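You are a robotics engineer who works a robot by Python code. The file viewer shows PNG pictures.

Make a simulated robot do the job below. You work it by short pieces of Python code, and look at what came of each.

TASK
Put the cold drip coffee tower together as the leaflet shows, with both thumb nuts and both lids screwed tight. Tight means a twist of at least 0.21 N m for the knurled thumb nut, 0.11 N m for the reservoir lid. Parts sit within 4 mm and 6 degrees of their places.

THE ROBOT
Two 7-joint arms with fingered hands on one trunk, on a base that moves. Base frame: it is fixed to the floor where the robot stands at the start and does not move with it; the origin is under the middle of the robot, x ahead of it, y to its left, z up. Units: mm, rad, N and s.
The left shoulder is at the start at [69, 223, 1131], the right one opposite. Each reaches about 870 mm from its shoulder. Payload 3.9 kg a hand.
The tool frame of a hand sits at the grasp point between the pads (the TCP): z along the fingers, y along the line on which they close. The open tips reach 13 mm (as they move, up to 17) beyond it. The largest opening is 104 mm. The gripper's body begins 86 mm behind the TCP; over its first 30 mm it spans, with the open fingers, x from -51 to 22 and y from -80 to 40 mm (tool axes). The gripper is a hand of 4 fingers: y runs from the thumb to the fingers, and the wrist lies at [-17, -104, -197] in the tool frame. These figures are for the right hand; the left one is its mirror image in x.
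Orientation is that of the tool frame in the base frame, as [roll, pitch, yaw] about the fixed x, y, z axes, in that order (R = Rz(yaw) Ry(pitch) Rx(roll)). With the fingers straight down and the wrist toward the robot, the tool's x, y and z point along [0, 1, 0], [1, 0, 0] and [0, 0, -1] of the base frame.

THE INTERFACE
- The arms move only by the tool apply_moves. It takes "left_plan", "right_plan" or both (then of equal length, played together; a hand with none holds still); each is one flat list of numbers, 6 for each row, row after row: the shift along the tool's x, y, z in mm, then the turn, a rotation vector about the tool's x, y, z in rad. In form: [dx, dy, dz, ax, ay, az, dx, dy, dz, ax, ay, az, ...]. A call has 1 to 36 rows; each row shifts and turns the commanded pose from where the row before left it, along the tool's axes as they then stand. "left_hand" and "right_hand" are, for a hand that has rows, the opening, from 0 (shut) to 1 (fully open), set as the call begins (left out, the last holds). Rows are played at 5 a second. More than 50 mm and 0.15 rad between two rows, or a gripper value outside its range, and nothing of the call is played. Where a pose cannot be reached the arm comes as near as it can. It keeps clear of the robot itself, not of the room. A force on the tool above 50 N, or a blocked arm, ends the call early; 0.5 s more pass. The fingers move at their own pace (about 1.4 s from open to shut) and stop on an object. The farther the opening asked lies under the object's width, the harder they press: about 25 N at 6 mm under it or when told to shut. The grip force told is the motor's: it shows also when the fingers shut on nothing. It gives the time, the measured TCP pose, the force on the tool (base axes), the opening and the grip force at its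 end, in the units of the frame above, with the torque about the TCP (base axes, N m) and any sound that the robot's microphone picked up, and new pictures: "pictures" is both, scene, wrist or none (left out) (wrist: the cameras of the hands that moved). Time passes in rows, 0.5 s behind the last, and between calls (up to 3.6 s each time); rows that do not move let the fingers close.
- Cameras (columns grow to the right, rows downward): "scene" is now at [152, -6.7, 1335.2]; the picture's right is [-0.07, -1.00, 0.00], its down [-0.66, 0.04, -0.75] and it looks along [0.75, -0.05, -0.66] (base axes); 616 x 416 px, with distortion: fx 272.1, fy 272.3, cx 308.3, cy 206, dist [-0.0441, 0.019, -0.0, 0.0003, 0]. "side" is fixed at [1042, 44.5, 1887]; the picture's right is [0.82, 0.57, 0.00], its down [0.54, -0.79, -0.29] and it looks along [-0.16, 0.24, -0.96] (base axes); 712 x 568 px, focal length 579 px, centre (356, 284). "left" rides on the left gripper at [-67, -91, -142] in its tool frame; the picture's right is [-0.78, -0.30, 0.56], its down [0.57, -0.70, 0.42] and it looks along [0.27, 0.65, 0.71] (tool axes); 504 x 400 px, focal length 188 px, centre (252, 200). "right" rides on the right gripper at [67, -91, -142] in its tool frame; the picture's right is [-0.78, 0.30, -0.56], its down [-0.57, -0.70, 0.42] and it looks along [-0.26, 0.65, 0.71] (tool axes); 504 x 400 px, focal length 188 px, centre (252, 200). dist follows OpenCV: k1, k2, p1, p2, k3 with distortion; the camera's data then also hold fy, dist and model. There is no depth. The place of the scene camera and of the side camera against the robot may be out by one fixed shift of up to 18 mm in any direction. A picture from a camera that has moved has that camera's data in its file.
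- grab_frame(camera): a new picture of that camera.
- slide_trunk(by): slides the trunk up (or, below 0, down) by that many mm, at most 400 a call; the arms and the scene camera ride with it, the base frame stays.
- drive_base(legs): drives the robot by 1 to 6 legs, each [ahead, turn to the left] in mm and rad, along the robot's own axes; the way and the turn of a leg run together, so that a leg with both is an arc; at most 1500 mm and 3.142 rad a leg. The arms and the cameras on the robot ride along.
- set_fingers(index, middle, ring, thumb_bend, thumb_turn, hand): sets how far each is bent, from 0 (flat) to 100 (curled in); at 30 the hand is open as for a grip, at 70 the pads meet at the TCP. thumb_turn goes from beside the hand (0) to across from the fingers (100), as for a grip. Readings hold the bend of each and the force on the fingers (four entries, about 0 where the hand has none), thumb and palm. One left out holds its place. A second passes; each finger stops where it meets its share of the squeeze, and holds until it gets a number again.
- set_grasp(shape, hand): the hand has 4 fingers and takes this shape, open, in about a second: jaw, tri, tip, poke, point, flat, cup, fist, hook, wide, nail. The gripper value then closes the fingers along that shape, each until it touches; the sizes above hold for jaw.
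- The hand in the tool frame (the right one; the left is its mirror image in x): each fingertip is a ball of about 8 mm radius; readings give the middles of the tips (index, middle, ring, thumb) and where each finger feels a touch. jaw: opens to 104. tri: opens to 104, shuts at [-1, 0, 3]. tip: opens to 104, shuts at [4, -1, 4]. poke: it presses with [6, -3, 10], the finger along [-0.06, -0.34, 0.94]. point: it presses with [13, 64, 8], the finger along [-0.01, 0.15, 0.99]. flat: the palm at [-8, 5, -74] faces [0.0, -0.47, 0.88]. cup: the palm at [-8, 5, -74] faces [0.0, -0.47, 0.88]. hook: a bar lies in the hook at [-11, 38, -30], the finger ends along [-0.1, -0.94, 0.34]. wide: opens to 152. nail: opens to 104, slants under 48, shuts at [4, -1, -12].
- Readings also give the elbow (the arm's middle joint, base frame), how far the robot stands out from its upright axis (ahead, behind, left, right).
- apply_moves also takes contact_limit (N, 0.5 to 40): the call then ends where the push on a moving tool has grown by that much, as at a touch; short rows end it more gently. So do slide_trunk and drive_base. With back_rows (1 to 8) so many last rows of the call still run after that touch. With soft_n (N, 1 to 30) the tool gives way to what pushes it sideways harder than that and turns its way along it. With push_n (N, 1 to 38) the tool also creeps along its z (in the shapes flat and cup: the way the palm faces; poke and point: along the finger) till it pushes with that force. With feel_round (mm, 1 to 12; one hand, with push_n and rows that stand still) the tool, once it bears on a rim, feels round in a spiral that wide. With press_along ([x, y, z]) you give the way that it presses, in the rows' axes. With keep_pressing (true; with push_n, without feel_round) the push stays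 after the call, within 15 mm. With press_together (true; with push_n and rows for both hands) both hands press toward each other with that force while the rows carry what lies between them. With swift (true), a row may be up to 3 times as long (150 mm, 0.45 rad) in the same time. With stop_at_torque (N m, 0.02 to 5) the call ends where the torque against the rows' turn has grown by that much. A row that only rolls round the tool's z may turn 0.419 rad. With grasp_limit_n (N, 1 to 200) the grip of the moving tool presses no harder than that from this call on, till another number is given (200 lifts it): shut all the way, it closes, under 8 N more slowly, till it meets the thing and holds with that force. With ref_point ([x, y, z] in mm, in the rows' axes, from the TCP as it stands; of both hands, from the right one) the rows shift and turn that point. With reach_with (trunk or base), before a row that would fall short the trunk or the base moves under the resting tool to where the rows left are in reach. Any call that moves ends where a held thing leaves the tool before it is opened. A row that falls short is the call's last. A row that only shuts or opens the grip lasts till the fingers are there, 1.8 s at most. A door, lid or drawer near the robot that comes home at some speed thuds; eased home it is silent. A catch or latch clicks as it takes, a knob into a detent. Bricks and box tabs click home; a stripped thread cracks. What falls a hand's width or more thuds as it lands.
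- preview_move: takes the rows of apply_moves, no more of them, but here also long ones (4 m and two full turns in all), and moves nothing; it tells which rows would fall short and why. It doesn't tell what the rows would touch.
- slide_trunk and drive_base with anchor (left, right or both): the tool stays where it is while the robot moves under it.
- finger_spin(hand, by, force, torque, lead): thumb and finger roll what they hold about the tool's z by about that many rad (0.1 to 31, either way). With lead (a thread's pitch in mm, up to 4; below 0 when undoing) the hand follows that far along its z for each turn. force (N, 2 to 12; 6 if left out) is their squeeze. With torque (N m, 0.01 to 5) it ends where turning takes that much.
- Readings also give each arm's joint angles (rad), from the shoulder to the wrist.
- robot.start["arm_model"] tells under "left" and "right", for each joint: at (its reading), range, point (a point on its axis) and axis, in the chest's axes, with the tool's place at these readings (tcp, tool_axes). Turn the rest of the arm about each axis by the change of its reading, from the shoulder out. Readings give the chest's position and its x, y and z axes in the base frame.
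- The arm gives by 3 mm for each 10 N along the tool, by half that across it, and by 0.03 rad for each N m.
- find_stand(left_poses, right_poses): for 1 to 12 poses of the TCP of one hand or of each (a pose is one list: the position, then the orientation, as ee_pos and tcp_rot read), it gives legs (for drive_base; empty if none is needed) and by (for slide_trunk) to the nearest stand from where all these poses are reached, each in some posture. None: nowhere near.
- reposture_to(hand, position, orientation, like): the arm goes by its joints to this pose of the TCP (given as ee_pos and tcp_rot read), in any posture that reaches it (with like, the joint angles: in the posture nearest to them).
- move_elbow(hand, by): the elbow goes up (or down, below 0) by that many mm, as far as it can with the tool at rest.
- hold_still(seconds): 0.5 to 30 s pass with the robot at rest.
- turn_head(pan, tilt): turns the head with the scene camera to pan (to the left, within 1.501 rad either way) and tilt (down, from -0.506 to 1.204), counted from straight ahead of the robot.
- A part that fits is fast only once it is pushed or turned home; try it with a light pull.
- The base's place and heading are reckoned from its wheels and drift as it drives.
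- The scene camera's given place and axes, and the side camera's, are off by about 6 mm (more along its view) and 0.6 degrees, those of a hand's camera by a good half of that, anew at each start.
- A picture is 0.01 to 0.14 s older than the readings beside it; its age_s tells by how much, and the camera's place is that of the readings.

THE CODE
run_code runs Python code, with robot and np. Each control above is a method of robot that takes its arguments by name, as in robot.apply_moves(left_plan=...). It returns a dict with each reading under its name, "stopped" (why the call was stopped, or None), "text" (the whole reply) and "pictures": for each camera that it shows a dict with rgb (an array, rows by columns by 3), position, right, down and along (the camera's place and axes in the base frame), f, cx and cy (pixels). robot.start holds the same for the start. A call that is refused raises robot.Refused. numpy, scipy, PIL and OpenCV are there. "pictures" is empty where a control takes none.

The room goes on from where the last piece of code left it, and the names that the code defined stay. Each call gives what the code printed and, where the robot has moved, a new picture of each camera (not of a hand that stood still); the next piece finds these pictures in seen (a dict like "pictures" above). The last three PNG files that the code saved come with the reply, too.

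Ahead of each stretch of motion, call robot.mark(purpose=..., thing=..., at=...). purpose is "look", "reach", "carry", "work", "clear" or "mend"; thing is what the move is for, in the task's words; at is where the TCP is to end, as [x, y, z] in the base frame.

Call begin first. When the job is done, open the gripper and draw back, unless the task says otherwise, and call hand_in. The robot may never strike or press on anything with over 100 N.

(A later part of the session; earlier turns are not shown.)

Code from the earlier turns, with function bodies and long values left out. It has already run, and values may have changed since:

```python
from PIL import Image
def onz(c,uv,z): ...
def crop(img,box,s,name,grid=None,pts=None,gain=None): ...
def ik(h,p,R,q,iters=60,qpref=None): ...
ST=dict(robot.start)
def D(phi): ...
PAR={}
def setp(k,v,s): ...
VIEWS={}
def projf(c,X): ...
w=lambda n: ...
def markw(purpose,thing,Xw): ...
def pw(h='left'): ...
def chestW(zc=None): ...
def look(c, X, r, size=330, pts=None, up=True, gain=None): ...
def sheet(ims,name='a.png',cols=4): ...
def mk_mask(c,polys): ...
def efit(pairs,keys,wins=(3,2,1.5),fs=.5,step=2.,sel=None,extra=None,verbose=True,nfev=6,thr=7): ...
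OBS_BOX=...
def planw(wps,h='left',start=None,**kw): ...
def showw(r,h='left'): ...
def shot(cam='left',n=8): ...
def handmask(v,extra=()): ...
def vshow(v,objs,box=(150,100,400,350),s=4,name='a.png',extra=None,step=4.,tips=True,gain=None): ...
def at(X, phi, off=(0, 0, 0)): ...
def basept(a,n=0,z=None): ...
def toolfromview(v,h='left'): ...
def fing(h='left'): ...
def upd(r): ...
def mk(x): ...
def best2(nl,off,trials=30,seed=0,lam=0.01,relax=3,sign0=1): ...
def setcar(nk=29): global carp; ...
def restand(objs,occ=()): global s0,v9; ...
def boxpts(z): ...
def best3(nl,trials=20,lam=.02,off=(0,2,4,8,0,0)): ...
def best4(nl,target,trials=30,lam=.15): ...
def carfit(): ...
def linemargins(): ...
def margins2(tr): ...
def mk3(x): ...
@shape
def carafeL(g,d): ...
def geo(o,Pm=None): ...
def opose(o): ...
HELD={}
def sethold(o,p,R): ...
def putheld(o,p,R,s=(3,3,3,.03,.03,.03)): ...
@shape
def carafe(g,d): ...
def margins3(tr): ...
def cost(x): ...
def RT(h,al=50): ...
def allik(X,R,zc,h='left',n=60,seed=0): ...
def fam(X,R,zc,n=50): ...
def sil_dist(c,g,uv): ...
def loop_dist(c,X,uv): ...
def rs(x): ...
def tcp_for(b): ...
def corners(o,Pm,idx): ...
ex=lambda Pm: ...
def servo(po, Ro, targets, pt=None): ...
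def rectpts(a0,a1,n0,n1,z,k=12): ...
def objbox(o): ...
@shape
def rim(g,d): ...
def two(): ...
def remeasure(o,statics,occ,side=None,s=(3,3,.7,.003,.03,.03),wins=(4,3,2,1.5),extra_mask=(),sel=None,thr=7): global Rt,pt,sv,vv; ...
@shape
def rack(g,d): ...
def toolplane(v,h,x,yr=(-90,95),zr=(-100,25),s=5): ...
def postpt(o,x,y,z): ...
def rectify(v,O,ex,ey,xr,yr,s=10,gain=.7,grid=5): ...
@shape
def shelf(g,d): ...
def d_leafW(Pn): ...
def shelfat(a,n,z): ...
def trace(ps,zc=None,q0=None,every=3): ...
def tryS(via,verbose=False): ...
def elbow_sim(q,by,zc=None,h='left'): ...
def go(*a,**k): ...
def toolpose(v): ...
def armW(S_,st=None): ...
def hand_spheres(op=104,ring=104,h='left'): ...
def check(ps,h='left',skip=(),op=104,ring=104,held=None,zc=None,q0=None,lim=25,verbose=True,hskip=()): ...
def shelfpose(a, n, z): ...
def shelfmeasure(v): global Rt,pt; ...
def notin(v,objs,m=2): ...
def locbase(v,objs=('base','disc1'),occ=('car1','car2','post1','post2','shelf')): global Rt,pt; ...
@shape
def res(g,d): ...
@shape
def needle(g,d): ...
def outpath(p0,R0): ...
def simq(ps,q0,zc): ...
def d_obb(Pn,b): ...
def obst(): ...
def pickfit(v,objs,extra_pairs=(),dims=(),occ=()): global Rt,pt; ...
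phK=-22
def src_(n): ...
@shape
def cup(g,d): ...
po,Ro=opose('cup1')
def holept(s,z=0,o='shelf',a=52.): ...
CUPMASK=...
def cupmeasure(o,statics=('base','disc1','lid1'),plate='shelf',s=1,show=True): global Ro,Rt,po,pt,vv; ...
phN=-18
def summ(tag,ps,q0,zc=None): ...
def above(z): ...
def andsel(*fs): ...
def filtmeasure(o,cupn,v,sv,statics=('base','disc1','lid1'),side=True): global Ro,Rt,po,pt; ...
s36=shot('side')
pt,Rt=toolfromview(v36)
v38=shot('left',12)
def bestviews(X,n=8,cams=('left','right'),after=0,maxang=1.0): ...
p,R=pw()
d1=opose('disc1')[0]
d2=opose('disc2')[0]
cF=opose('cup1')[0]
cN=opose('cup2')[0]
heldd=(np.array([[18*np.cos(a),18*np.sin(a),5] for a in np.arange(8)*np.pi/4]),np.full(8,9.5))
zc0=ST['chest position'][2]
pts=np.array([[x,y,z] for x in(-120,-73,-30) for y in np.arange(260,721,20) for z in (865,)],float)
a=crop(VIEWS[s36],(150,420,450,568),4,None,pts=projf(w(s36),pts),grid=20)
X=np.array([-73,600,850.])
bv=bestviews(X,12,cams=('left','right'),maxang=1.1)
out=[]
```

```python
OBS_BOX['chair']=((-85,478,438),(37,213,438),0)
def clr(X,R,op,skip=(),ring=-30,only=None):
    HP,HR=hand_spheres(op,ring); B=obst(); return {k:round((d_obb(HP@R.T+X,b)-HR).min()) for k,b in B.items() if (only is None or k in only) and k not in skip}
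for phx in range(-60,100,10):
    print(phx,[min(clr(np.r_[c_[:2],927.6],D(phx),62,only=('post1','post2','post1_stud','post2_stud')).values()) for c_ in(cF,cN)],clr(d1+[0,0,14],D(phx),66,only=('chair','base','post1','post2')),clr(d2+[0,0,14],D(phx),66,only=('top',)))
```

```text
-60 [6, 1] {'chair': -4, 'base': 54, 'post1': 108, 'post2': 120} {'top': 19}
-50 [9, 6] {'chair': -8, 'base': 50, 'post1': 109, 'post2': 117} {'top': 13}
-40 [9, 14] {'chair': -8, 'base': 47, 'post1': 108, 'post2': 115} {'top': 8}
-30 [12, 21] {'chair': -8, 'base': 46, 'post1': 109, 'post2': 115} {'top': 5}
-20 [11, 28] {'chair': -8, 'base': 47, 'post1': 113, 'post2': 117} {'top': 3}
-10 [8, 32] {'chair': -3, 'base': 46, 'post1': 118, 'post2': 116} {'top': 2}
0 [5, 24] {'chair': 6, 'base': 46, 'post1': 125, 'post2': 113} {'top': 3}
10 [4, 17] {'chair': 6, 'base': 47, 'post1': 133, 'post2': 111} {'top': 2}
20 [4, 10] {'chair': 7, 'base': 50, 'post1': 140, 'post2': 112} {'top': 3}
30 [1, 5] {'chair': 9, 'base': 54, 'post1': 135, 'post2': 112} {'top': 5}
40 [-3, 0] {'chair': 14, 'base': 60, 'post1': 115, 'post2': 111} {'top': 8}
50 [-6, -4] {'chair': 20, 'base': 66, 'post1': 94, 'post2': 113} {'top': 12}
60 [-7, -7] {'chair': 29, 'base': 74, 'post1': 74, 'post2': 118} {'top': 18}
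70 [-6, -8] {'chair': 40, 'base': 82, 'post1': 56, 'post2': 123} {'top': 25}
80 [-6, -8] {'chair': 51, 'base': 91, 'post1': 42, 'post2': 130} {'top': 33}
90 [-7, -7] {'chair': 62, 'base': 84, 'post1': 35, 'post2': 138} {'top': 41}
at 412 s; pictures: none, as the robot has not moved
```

```python
phK=-24
for ph in(60,72):
  gD=at(d1+[0,0,14],ph,(0.3,-0.8,0))
  for tag,w1,w2 in(
    ('late',[(p+[0,0,35],R,15),(basept(-45,105,960),phN,40),(gD+[0,0,140],20,50),(gD+[0,0,50],ph,20),(gD+[0,0,25],ph)],
            [(gD+[0,0,40],ph,20),(gD+[5,0,130],15,50),(basept(35,110,960),phK,40),(basept(52,0,968),phK,12),(basept(52,0,928),phK)]),
    ('early',[(p+[0,0,35],R,15),(basept(-45,105,960),phN+10,40),(gD+[0,0,170],ph,50),(gD+[0,0,25],ph)],
            [(gD+[0,0,160],ph,50),(basept(30,125,960),phK+10,40),(basept(52,0,968),phK,12),(basept(52,0,928),phK)])):
    rows,ps=planw(w1,v=36,w=0.11); q=summ('%s reach %d'%(tag,ph),ps,ST['left_joint angles']); check(ps,op=66,ring=-30,skip=('cup2','f2','disc1','table'),lim=30)
    if ph==72: print(simq(ps,ST['left_joint angles'],None)[0][:,4:].round(2).T)
    rows,ps=planw(w2,v=30,w=0.11,start=(gD,D(ph))); q=ik('left',chestW()[1].T@(gD-chestW()[0]),chestW()[1].T@D(ph),q)[0]; summ('   carry',ps,q); check(ps,op=50,ring=-30,q0=q,held=heldd,skip=('disc1','table','f1','cup1'),lim=30)
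    if ph==72: print(simq(ps,q,None)[0][:,4:].round(2).T)
```

```text
late reach 60 18 bad 0 maxstep 0.35 q [-0.39  0.2   0.59  1.02  0.42 -0.24  0.1 ] minq6 0.17 maxq4 1.83
rows 18 ikfail [] q [-0.39  0.2   0.59  1.02  0.42 -0.24  0.1 ] min|q6| 0.17 elbow [ -65.  302. 1190.] near {}
   carry 21 bad 0 maxstep 0.34 q [-0.08  1.43 -1.13  1.07  0.3   0.7   0.81] minq6 0.09 maxq4 1.38
rows 21 ikfail [] q [-0.08  1.43 -1.13  1.07  0.3   0.7   0.81] min|q6| 0.09 elbow [  17.  520. 1388.] near {('hand', 'post2'): (13, 20), ('hand', 'post2_stud'): (14, 20), ('held', 'post2'): (27, 18), ('hand', 'shelf'): (28, 20), ('held', 'shelf'): (25, 20)}
early reach 60 19 bad 0 maxstep 0.23 q [-0.41  0.23  0.52  1.01  0.36 -0.21  0.23] minq6 0.21 maxq4 1.84
rows 19 ikfail [] q [-0.41  0.23  0.52  1.01  0.36 -0.21  0.23] min|q6| 0.21 elbow [ -71.  307. 1193.] near {}
   carry 23 bad 0 maxstep 0.33 q [-0.38  0.98  0.16  1.21  1.84 -0.92 -1.38] minq6 0.17 maxq4 1.66
rows 23 ikfail [] q [-0.38  0.98  0.16  1.21  1.84 -0.92 -1.38] min|q6| 0.17 elbow [ -44.  475. 1307.] near {('hand', 'post2'): (13, 22), ('hand', 'post2_stud'): (14, 22), ('held', 'post2'): (27, 20), ('hand', 'shelf'): (28, 22), ('held', 'shelf'): (25, 22)}
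late reach 72 20 bad 0 maxstep 0.36 q [-0.25  0.07  0.86  1.    0.05 -0.29  0.32] minq6 0.17 maxq4 1.83
rows 20 ikfail [] q [-0.25  0.07  0.86  1.    0.05 -0.29  0.32] min|q6| 0.17 elbow [ -26.  275. 1175.] near {}
[[ 1.59  1.66  1.74  1.79  1.8   1.79  1.77  1.74  1.7   1.63  1.46  1.1   0.9   0.73  0.57  0.42  0.28  0.13  0.05  0.05]
 [-0.61 -0.64 -0.69 -0.72 -0.68 -0.62 -0.56 -0.49 -0.41 -0.31 -0.19 -0.17 -0.26 -0.31 -0.35 -0.37 -0.38 -0.37 -0.33 -0.29]
 [-0.93 -1.   -1.13 -1.22 -1.21 -1.17 -1.1  -1.03 -0.92 -0.77 -0.49 -0.16 -0.08  0.    0.08  0.15  0.22  0.29  0.32  0.32]]
   carry 22 bad 0 maxstep 0.3 q [-0.08  1.42 -1.12  1.07  0.3   0.7   0.81] minq6 0.02 maxq4 1.4
rows 22 ikfail [] q [-0.08  1.42 -1.12  1.07  0.3   0.7   0.81] min|q6| 0.02 elbow [  16.  520. 1388.] near {('hand', 'post2'): (13, 21), ('hand', 'post2_stud'): (14, 21), ('held', 'post2'): (27, 19), ('hand', 'shelf'): (28, 21), ('held', 'shelf'): (25, 21)}
[[ 0.04  0.15  0.3   0.45  0.6   0.77  0.95  1.18  1.32  1.22  1.12  1.02  0.92  0.82  0.72  0.61  0.51  0.46  0.39  0.33  0.3   0.3 ]
 [-0.25 -0.33 -0.34 -0.32 -0.29 -0.23 -0.15 -0.02  0.2   0.32  0.41  0.49  0.56  0.62  0.69  0.74  0.76  0.72  0.69  0.68  0.69  0.7 ]
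 [ 0.32  0.3   0.23  0.16  0.1   0.03 -0.03 -0.08 -0.    0.15  0.25  0.32  0.39  0.44  0.48  0.53  0.6   0.67  0.74  0.81  0.81  0.81]]
early reach 72 21 bad 0 maxstep 0.23 q [-0.3   0.1   0.75  0.98 -0.03 -0.26  0.51] minq6 0.26 maxq4 1.84
rows 21 ikfail [] q [-0.3   0.1   0.75  0.98 -0.03 -0.26  0.51] min|q6| 0.26 elbow [ -39.  281. 1178.] near {}
[[ 1.59  1.63  1.68  1.68  1.64  1.56  1.43  1.22  1.02  0.87  0.73  0.61  0.5   0.39  0.28  0.17  0.06  0.03 -0.   -0.02 -0.03]
 [-0.61 -0.61 -0.61 -0.57 -0.5  -0.42 -0.34 -0.31 -0.35 -0.41 -0.46 -0.51 -0.55 -0.58 -0.61 -0.62 -0.58 -0.48 -0.38 -0.3  -0.26]
 [-0.93 -0.94 -1.   -0.98 -0.89 -0.75 -0.55 -0.32 -0.15 -0.04  0.05  0.14  0.22  0.29  0.36  0.44  0.51  0.51  0.51  0.51  0.51]]
   carry 24 bad 0 maxstep 0.42 q [-0.38  0.98  0.16  1.21  1.84 -0.92 -1.38] minq6 0.22 maxq4 1.68
rows 24 ikfail [] q [-0.38  0.98  0.16  1.21  1.84 -0.92 -1.38] min|q6| 0.22 elbow [ -44.  475. 1307.] near {('hand', 'post2'): (13, 23), ('hand', 'post2_stud'): (14, 23), ('held', 'post2'): (27, 21), ('hand', 'shelf'): (28, 23), ('held', 'shelf'): (25, 23)}
[[-0.05 -0.02  0.01  0.03  0.11  0.24  0.37  0.51  0.65  0.81  1.    1.27  1.69  1.79  1.85  1.88  1.91  1.92  1.91  1.89  1.87  1.85  1.84  1.84]
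 [-0.22 -0.33 -0.43 -0.52 -0.58 -0.58 -0.55 -0.52 -0.47 -0.41 -0.34 -0.25 -0.24 -0.4  -0.53 -0.64 -0.74 -0.82 -0.88 -0.88 -0.9  -0.92 -0.92 -0.92]
 [ 0.51  0.53  0.54  0.54  0.5   0.42  0.34  0.26  0.17  0.07 -0.05 -0.22 -0.6  -0.84 -1.   -1.12 -1.23 -1.31 -1.34 -1.32 -1.3  -1.32 -1.36 -1.38]]
at 412 s; pictures: none, as the robot has not moved
```

```python
ph=66
gD=at(d1+[0,0,14],ph,(0.3,-0.8,0))
w1=[(p+[0,0,35],R,15),(basept(-45,105,960),phN+10,40),(gD+[0,0,170],ph,50),(gD+[0,0,38],ph)]
q=go(w1,v=36,w_=0.11,chk=dict(op=66,ring=-30,skip=('cup2','f2','table'),lim=30),dry=True)
markw('clear','filter',p+[0,0,35])
r=upd(robot.apply_moves(left_plan=[0.]*6,left_hand=0.62)); showw(r)
markw('reach','disc',gD)
r=go(w1,v=36,w_=0.11); fing()
v39=shot('left',12); s39=shot('side'); handmask(v39)
vshow(v39,['disc1'],box=(210,170,350,310),s=7,name='a.png',gain=.8,step=2.5);
```

```text
rows 20 ikfail [] q [-0.39  0.14  0.64  1.08  0.16 -0.28  0.37] min|q6| 0.28 elbow [ -65.  286. 1186.] near {('hand', 'disc1'): (29, 19)}
t 414.0 l p [214.7 543.6 933.7] phi -17.7 tilt [-0.  0.] F [-0.1 -0.3 -0.7] T [ 0.02 -0.03 -0.02] w 65.1 gf 0.0 elb [-129.  445. 1335.] q [-0.75  0.92  0.17  1.74  1.6  -0.61 -0.98] zc 1457.1
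t 418.5 l p [ 67.9 637.1 773.2] phi 65.8 tilt [-0.1 -0.2] F [-0.8  0.1 -0.4] T [-0.02 -0.   -0.01] w 65.1 gf 0.0 elb [ -68.  288. 1190.] q [-0.4   0.16  0.61  1.06  0.16 -0.27  0.4 ] zc 1458.1
  tips [[-10.3, 39.8, 4.4], [10.8, 39.9, 3.5], [29.8, -7.7, -53.8], [-0.2, -41.8, 2.6]] touch None ff [0.0, 0.0, 0.0, 0.0, 0.0, 0.1] bend [45.0, 45.0, 95.0, 44.0, 99.0]
at 418 s; pictures: scene, left, side, a.png
```

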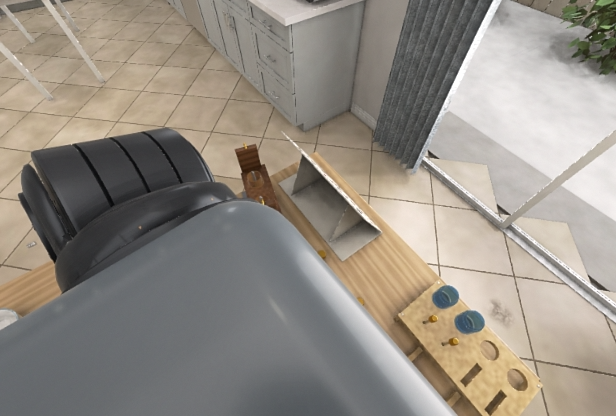

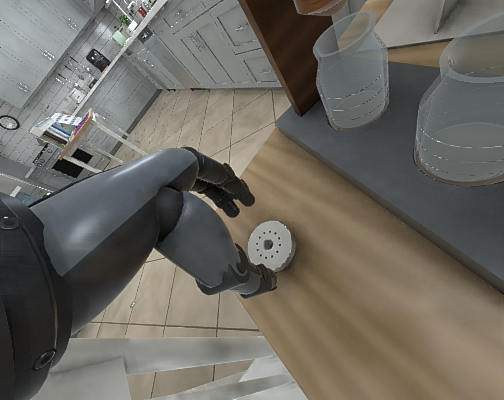

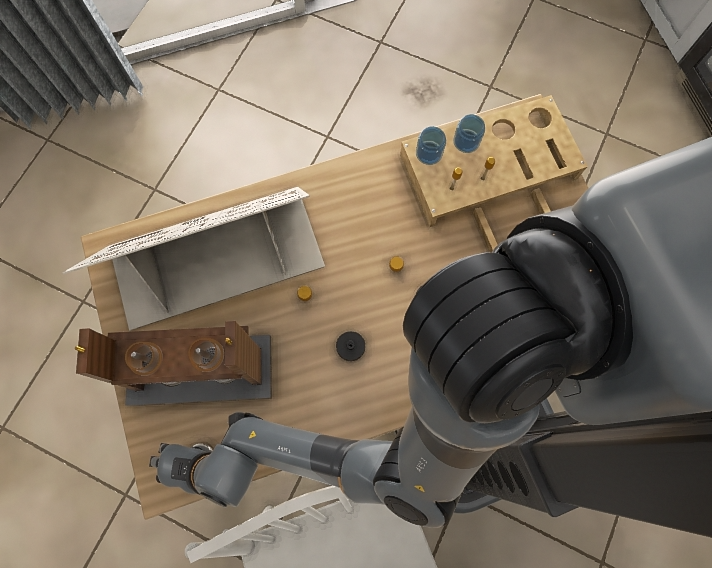

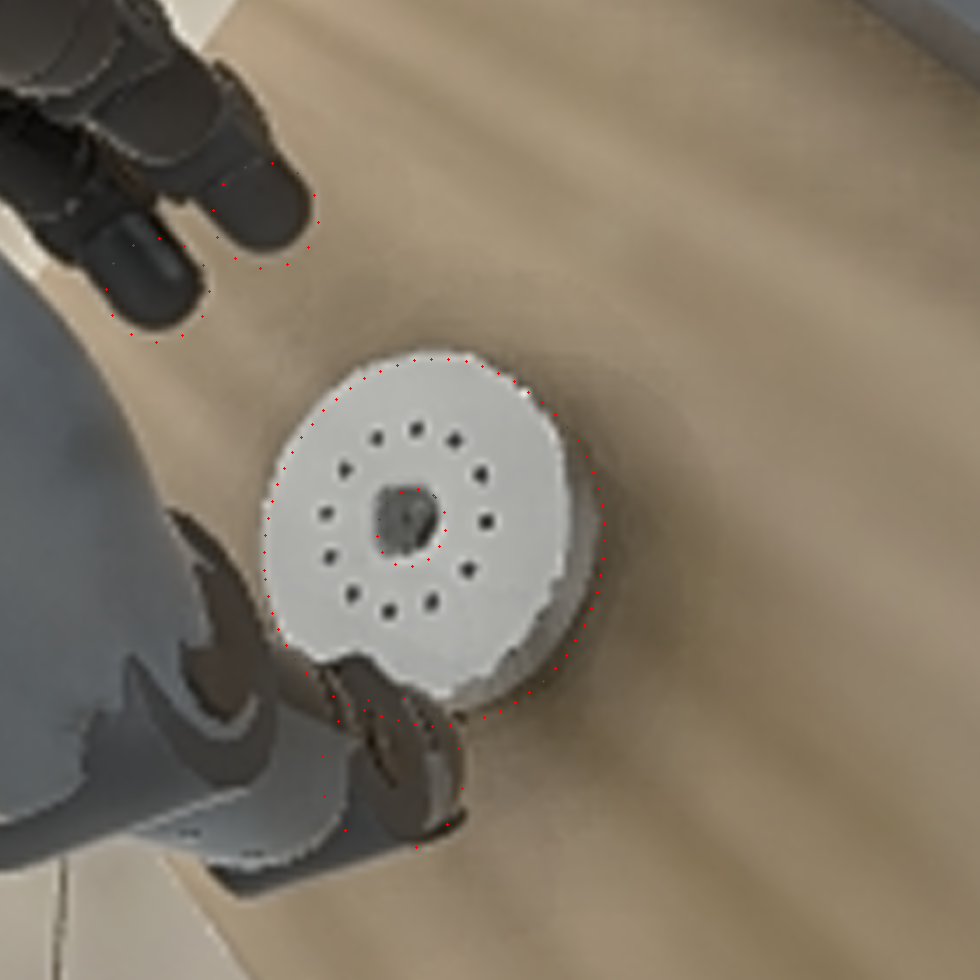

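```python
r=go([(gD+[0,0,18],ph,5),(gD,ph)],v=9)
r=upd(robot.apply_moves(left_plan=[0.]*12,left_hand=0.39,grasp_limit_n=8)); showw(r); fing()
v40=shot('left',12); handmask(v40)
vshow(v40,['disc1'],box=(200,170,340,310),s=7,name='a.png',gain=.8,step=2.5);
```

```text
t 420.1 l p [ 70.  635.3 736.3] phi 66.2 tilt [ 0.2 -0. ] F [ 0.6 -0.6 -0.1] T [0. 0. 0.] w 65.1 gf 0.1 elb [ -31.  306. 1182.] q [-0.27  0.21  0.63  0.79  0.18 -0.12  0.37] zc 1458.1
t 421.5 l p [ 70.  635.3 736.1] phi 66.2 tilt [ 0.2 -0. ] F [-0.7  0.7  0.7] T [-0.04 -0.01 -0.01] w 45.0 gf 8.2 elb [ -31.  306. 1182.] q [-0.27  0.21  0.63  0.78  0.17 -0.12  0.37] zc 1458.1
  tips [[-9.1, 30.2, 4.0], [10.7, 29.4, 3.2], [30.2, -7.3, -59.1], [0.0, -32.7, 2.0]] touch [[-8.0, 23.3, 3.8], [9.4, 24.2, 4.9], None, [1.1, -26.9, 2.1]] ff [3.9, 4.0, 0.0, 0.0, 7.8, 0.0] bend [53.0, 53.0, 99.0, 52.0, 100.0]
at 422 s; pictures: scene, left, side, a.png
```

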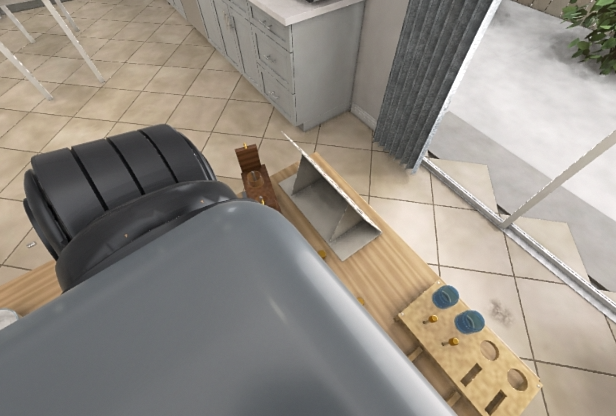

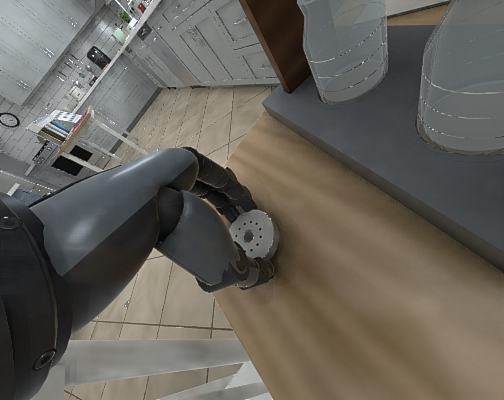

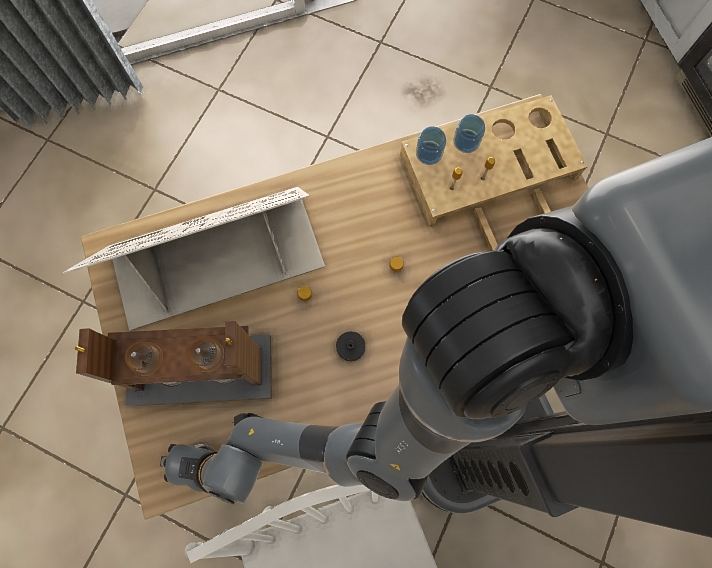

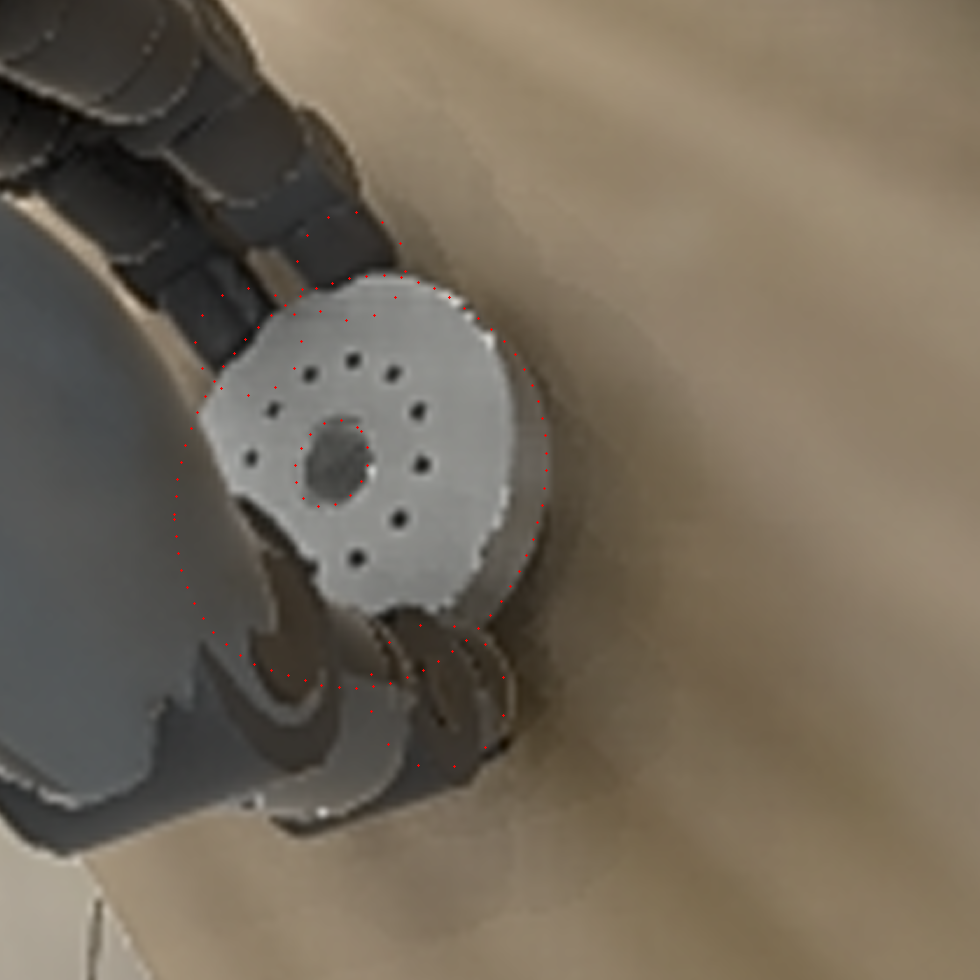

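```python
setp('o_disc1',PAR['o_disc1'],[2,2,.01]); mk_mask(VIEWS[v40],CUPMASK+[[(215,200),(215,226),(232,226),(258,208),(250,195)]])
print(efit([(v40,'disc1')],['o_disc1'],wins=(2,1.5,1.2),fs=.4)); sethold('disc1',*pw()); print(HELD['disc1'][0])
for o in('f1','f2'): setp('o_'+o,PAR['o_'+o],[1.5,1.5,.3])
for o in('cup1','cup2'): setp('o_'+o,PAR['o_'+o],[1,1,.2])
stemsel=lambda X,p:X[:,2]>921
print(efit([(v38,'f1'),(s39,'f1'),(s36,'f1'),(s39,'f2'),(v38,'cup1'),(s39,'cup1'),(s36,'cup1'),(s39,'cup2'),(s36,'cup2')],['o_f1','o_f2','o_cup1','o_cup2'],wins=(2,1.5,1.2),fs=.4,sel={'f1':stemsel,'f2':stemsel,'cup1':above(888),'cup2':above(888)},thr=4))
a=vshow(v38,['f1','cup1'],box=(205,265,265,325),s=8,name=None,gain=.8,step=2,tips=False); b=vshow(s39,['f1','cup1'],box=(112,326,172,386),s=8,name=None,gain=.8,step=2,tips=False); c=vshow(s39,['f2','cup2'],box=(177,323,237,383),s=8,name=None,gain=.8,step=2,tips=False); sheet([a,b,c])
```

```text
o_disc1 [ 68.732 636.131   0.002]
{('L146', 'disc1'): (49, 0.14)}
[ 1.49   0.208 14.056]
  o_f1 [245.285 645.387 851.321]
  o_f2 [217.027 543.884 851.31 ]
  o_cup1 [245.767 644.201 889.194]
  o_cup2 [216.181 540.921 888.927]
{('S145', 'f1'): (7, 0.32), ('S140', 'f1'): (7, 0.37), ('S145', 'f2'): (7, 0.21), ('L142', 'cup1'): (21, 0.33), ('S145', 'cup1'): (37, 0.1), ('S140', 'cup1'): (37, 0.1), ('S145', 'cup2'): (34, 0.25), ('S140', 'cup2'): (34, 0.27)}
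at 422 s; pictures: a.png
```

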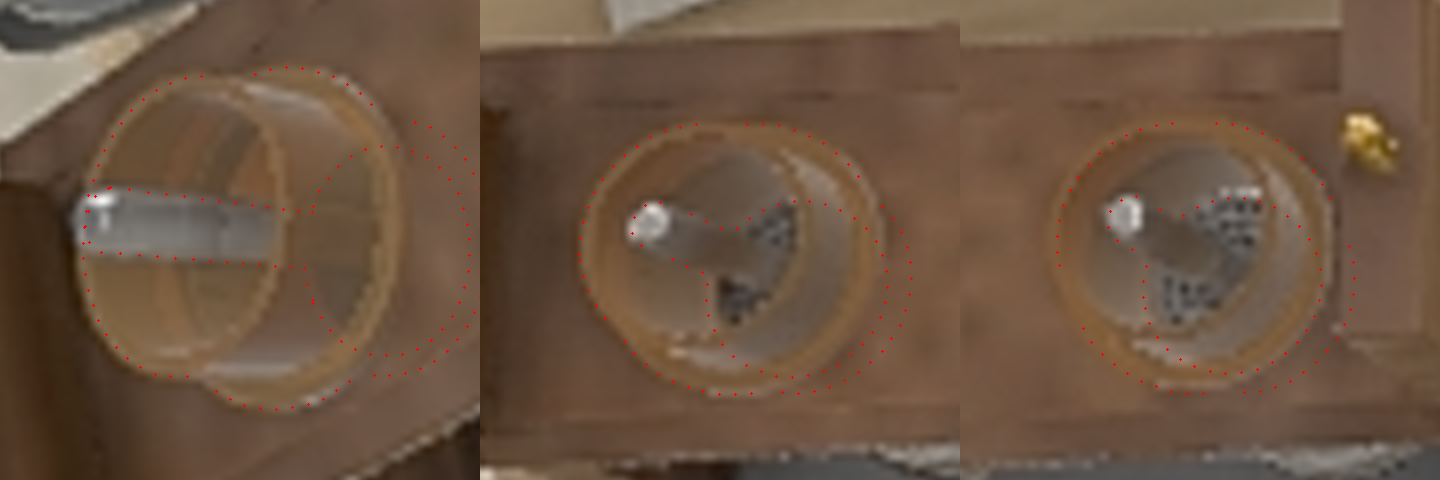

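```python
setp('o_cup2',[217.3,542.6,889.1],[1,1,.2])
HELD['disc1']=(np.array([0.8,-0.4,14.1]),HELD['disc1'][1])
p,R=pw(); sF=np.array([245.5,645.0,0]); tF=at(sF,phK,(0.8,-0.4,0))[:2]
markw('carry','disc',np.r_[tF,928])
w2=[(p+[0,0,160],R,50),(basept(30,125,962),phK+10,40),(np.r_[tF,974],phK,10),(np.r_[tF,961],phK)]
r=go(w2,v=30,w_=0.11,chk=dict(op=50,ring=-30,held=heldd,skip=('disc1','table'),lim=30)); fing()
v41=shot('left',12); s41=shot('side'); handmask(v41); putheld('disc1',*pw())
a=vshow(v41,['disc1','cup1'],box=(210,190,320,300),s=7,name=None,gain=.8,step=3,tips=False); b=vshow(s41,['disc1','cup1'],box=(100,315,177,392),s=10,name=None,gain=.8,step=3,tips=False); sheet([a,b])
```

```text
rows 23 ikfail [] q [-0.48  1.05  0.19  1.32  1.88 -0.9  -1.32] min|q6| 0.14 elbow [ -59.  484. 1332.] near {('hand', 'f1'): (16, 22), ('hand', 'post2'): (12, 22), ('held', 'f1'): (8, 22), ('hand', 'post2_stud'): (16, 22), ('held', 'post2'): (27, 22), ('held', 'cup1'): (27, 22)}
t 426.6 l p [245.5 642.1 962. ] phi -24.3 tilt [-0.4  0.1] F [ 0.3  0.1 -1.1] T [-0.03  0.01 -0.02] w 44.9 gf 8.3 elb [   7.  522. 1420.] q [-0.2   1.52 -0.98  1.19  0.25  0.68  0.86] zc 1457.3
  tips [[-9.1, 30.2, 4.0], [10.7, 29.4, 3.2], [29.7, -3.6, -64.7], [1.3, -32.6, 2.8]] touch [[-7.5, 23.7, 4.3], [9.4, 25.5, 3.6], None, [1.9, -26.8, 3.3]] ff [3.5, 3.9, 0.0, 0.0, 7.1, 0.0] bend [54.0, 53.0, 100.0, 52.0, 100.0]
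at 427 s; pictures: scene, left, side, a.png
```

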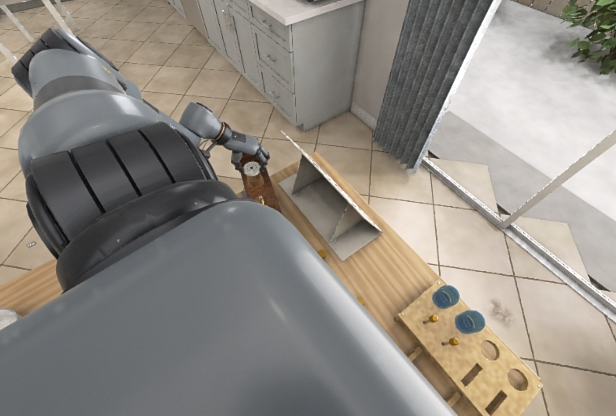

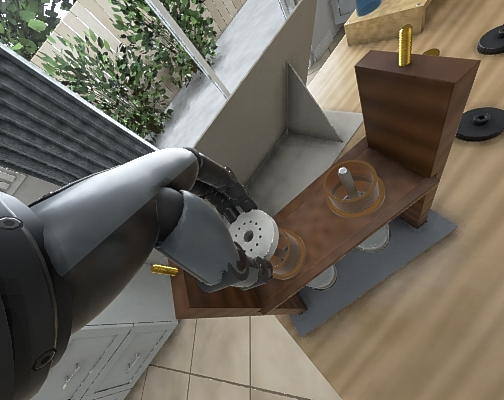

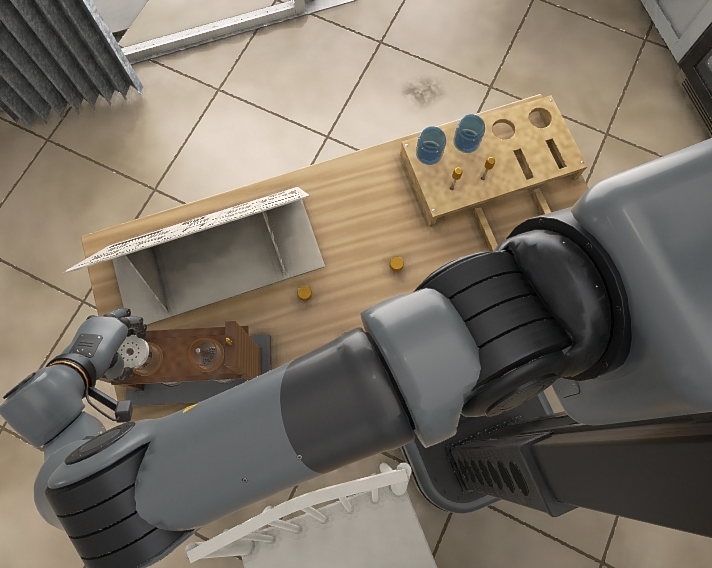

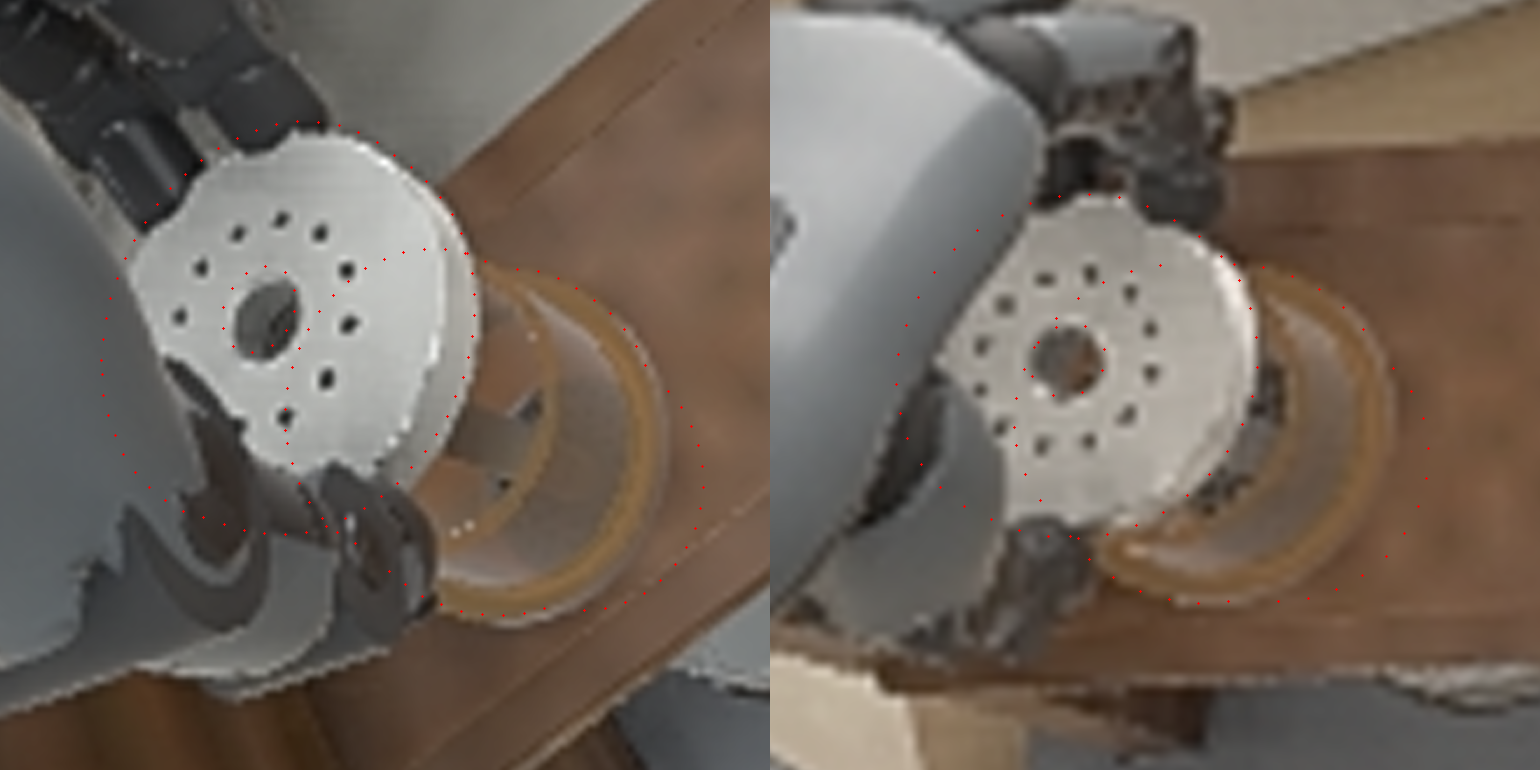

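```python
DMASK=CUPMASK+[[(215,200),(215,226),(232,226),(258,208),(250,195)]]
def discmeasure(o,cupn,fn,v,sv=None,statics=('base','lid1','shelf')):
    global po,Ro,pt,Rt
    putheld(o,*pw()); setp('v_'+v,np.zeros(6),[1.5,1.5,1.5,.003,.003,.003])
    occ=notin(v,[o,'post1','post2','cup1','cup2'],m=2); occ2=notin(v,['car1','car2','post1','post2','shelf',o])
    print(efit([(v,s_) for s_ in statics],['v_'+v],wins=(3,2,1.5),fs=.4,sel={'shelf':occ,'base':occ2,'lid1':occ2},verbose=False),PAR['v_'+v]); pt,Rt=toolfromview(v); print('view-reading',pt-pw()[0])
    mk_mask(VIEWS[v],DMASK)
    putheld(o,pt,Rt,s=(2,2,.3,.003,.01,.01))
    print(efit([(v,o)],['o_'+o],wins=(2.5,1.5,1.2),fs=.4))
    setp('o_'+cupn,PAR['o_'+cupn],[1,1,.2])
    print(efit([(v,cupn)],['o_'+cupn],wins=(1.5,1.2),fs=.4,sel={cupn:andsel(above(888),notin(v,[o,'post1'],m=2))},thr=4))
    po,Ro=opose(o); print('disc',po.round(1),Ro[:,2].round(3),'- cup top',(po-opose(cupn)[0]-[0,0,30.1]).round(2),'- stem top',(po-opose(fn)[0]-[0,0,87.5]).round(2))
discmeasure('disc1','cup1','f1',v41)
setp('o_f2',PAR['o_f2'],[1.5,1.5,.3]); setp('o_cup2',PAR['o_cup2'],[1,1,.2])
print(efit([(v41,'f2'),(v41,'cup2')],['o_f2','o_cup2'],wins=(2,1.5,1.2),fs=.4,sel={'f2':above(905),'cup2':above(888)},thr=4))
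a=vshow(v41,['disc1','cup1','f1'],box=(230,200,315,285),s=9,name=None,gain=.8,step=3,tips=False); b=vshow(v41,['f2','cup2'],box=(312,145,397,230),s=9,name=None,gain=.8,step=3,tips=False); sheet([a,b])
```

```text
{('L147', 'base'): (209, 0.34), ('L147', 'lid1'): (32, 0.18), ('L147', 'shelf'): (169, 0.2)} [ 1.457 -0.003 -0.341 -0.002 -0.    -0.001]
view-reading [ 0.081 -0.124 -1.052]
  o_disc1 [245.817 643.482 946.7    -0.      0.      0.004]
{('L147', 'disc1'): (49, 0.08)}
  o_cup1 [245.004 643.633 889.201]
{('L147', 'cup1'): (23, 0.08)}
disc [245.8 643.5 946.7] [ 0.01  -0.004  1.   ] - cup top [ 0.81 -0.15 27.4 ] - stem top [ 0.53 -1.9   7.88]
  o_f2 [217.989 543.223 851.357]
  o_cup2 [216.691 542.951 888.961]
{('L147', 'f2'): (21, 0.27), ('L147', 'cup2'): (70, 0.47)}
at 427 s; pictures: a.png
```

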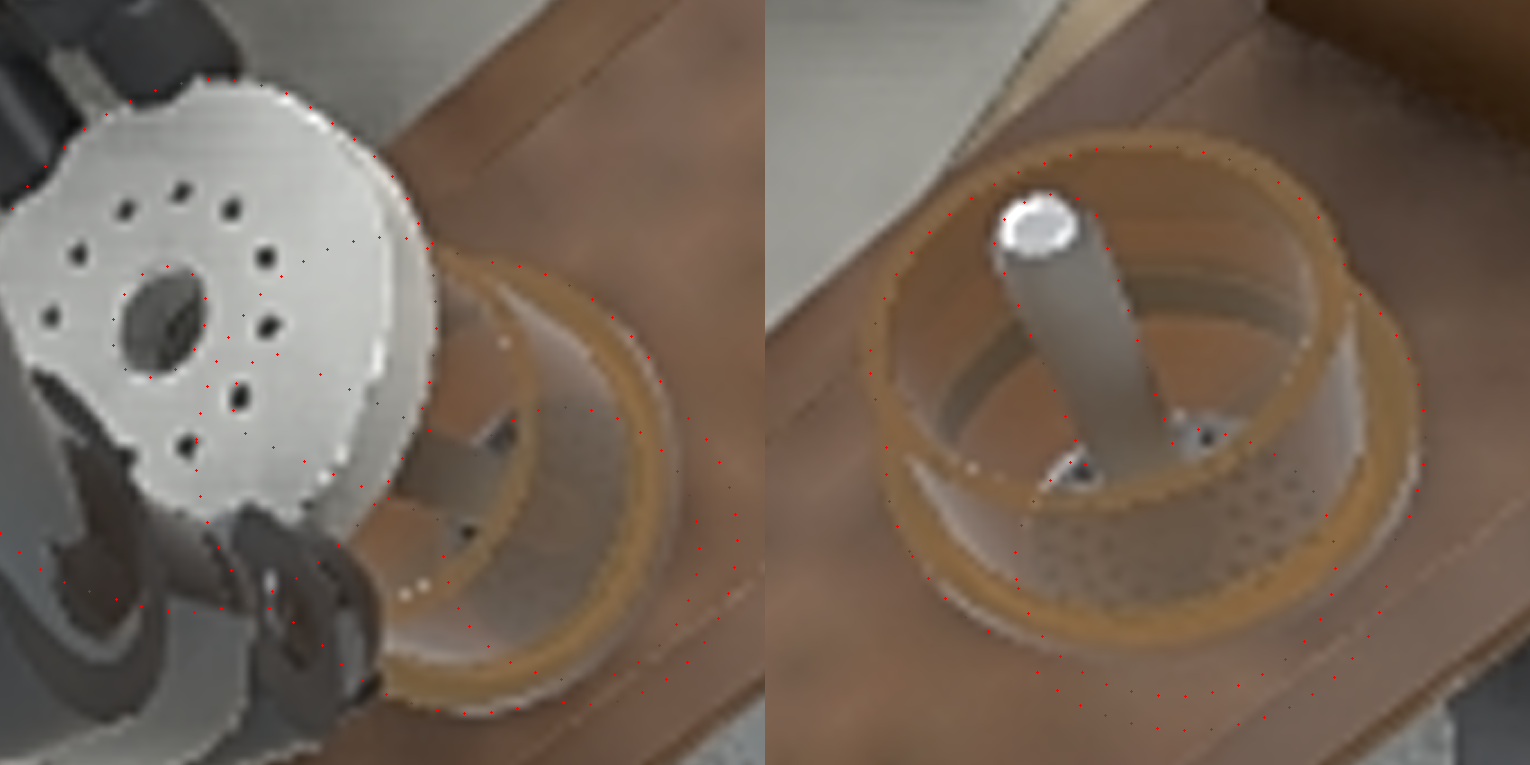

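```python
p,R=pw(); d=np.array([-0.5,1.1,0])
r=go([(p+d+[0,0,-3],R,1),(p+d+[0,0,-36.5],R)],v=3.5,contact_limit=2.5,chk=dict(op=50,ring=-30,skip=('disc1','f1'),lim=20)); fing()
v42=shot('left',12); handmask(v42); crop(VIEWS[v42],(210,190,320,300),8,'a.png',gain=.8);
```

```text
rows 13 ikfail [] q [-0.12  1.39 -1.04  1.04  0.2   0.7   0.86] min|q6| 0.67 elbow [  12.  517. 1381.] near {('hand', 'post2'): (13, 1), ('hand', 'post2_stud'): (13, 12), ('hand', 'cup1'): (-3, 12)}
t 429.5 l p [245.4 644.2 930.5] phi -24.2 tilt [-0.2  0.2] F [-0.2 -1.   0.6] T [-0.02 -0.05  0.  ] w 44.9 gf 7.7 elb [  13.  519. 1384.] q [-0.13  1.4  -1.03  1.04  0.21  0.71  0.86] zc 1457.3
   > stopped in row 12 (left hand): the force on the tool changed by as much as was asked; the commanded pose now lies on the row's line, as far along as the tool got
  tips [[-9.1, 30.2, 4.0], [10.7, 29.4, 3.2], [29.7, -3.6, -64.7], [1.3, -32.6, 2.8]] touch [[-8.0, 24.4, 3.9], [9.5, 25.6, 3.0], None, [1.8, -27.3, 2.6]] ff [3.9, 4.1, 0.1, 0.1, 7.5, 0.1] bend [54.0, 53.0, 100.0, 52.0, 100.0]
at 430 s; pictures: scene, left, side, a.png
```

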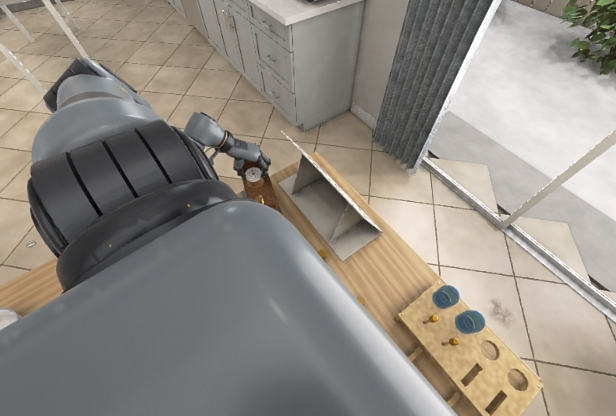

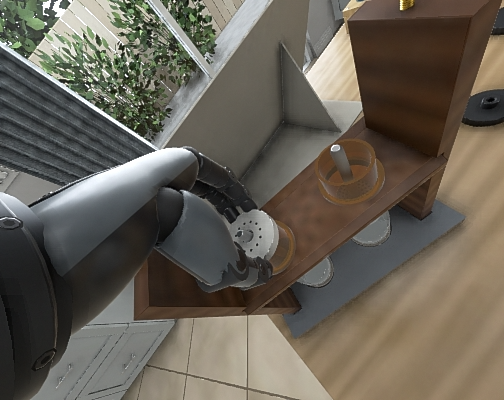

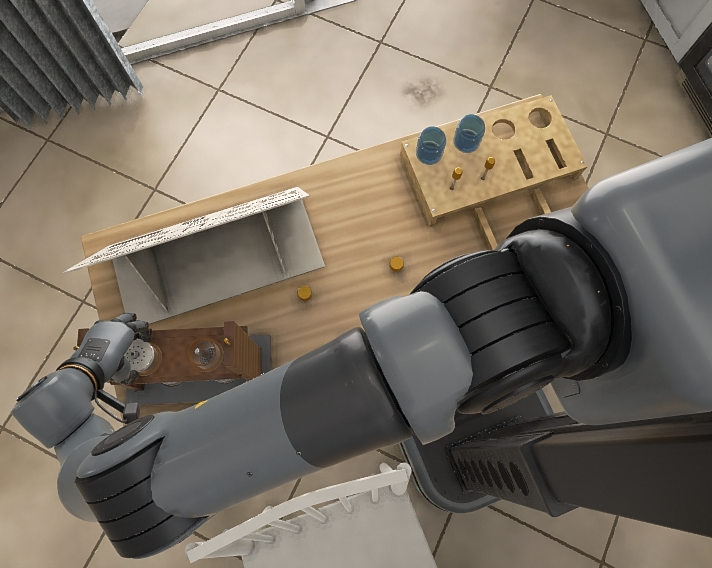

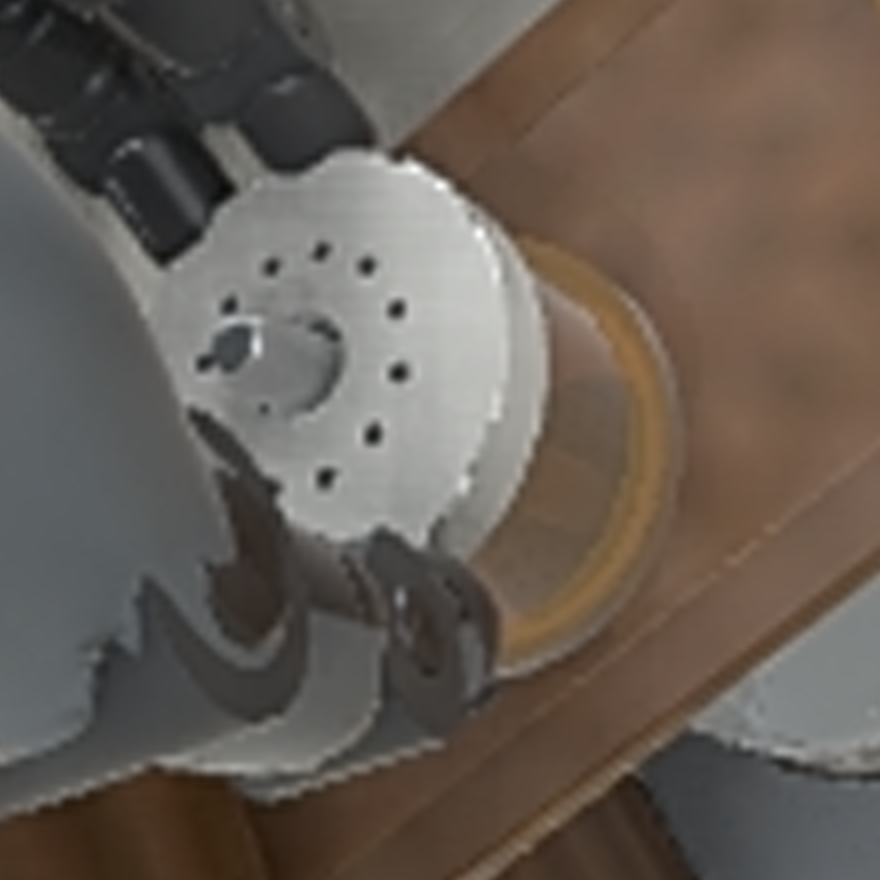

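```python
discmeasure('disc1','cup1','f1',v42)
c=w(v42)
for z in(936,939,942,945): print(z,onz(c,(239.0,233.4),z))
s42=shot('side')
a=vshow(v42,['disc1','cup1','f1'],box=(220,195,305,280),s=9,name=None,gain=.8,step=3,tips=False); b=vshow(s42,['disc1','cup1','f1'],box=(115,330,166,381),s=15,name=None,gain=.8,step=3,tips=False); sheet([a,b])
```

```text
{('L149', 'base'): (228, 0.38), ('L149', 'lid1'): (23, 0.15), ('L149', 'shelf'): (181, 0.21)} [ 1.409 -0.652 -1.447 -0.004  0.    -0.001]
view-reading [ 1.041 -0.13  -1.278]
  o_disc1 [246.626 645.651 915.075  -0.      0.002   0.001]
{('L149', 'disc1'): (48, 0.12)}
  o_cup1 [245.591 644.77  889.22 ]
{('L149', 'cup1'): (14, 0.11)}
disc [246.6 645.7 915.1] [ 0.006 -0.006  1.   ] - cup top [ 1.03  0.88 -4.24] - stem top [  1.34   0.26 -23.75]
936 [251.648 648.288 936.   ]
939 [249.037 647.635 939.   ]
942 [246.425 646.982 942.   ]
945 [243.814 646.329 945.   ]
at 430 s; pictures: a.png
```

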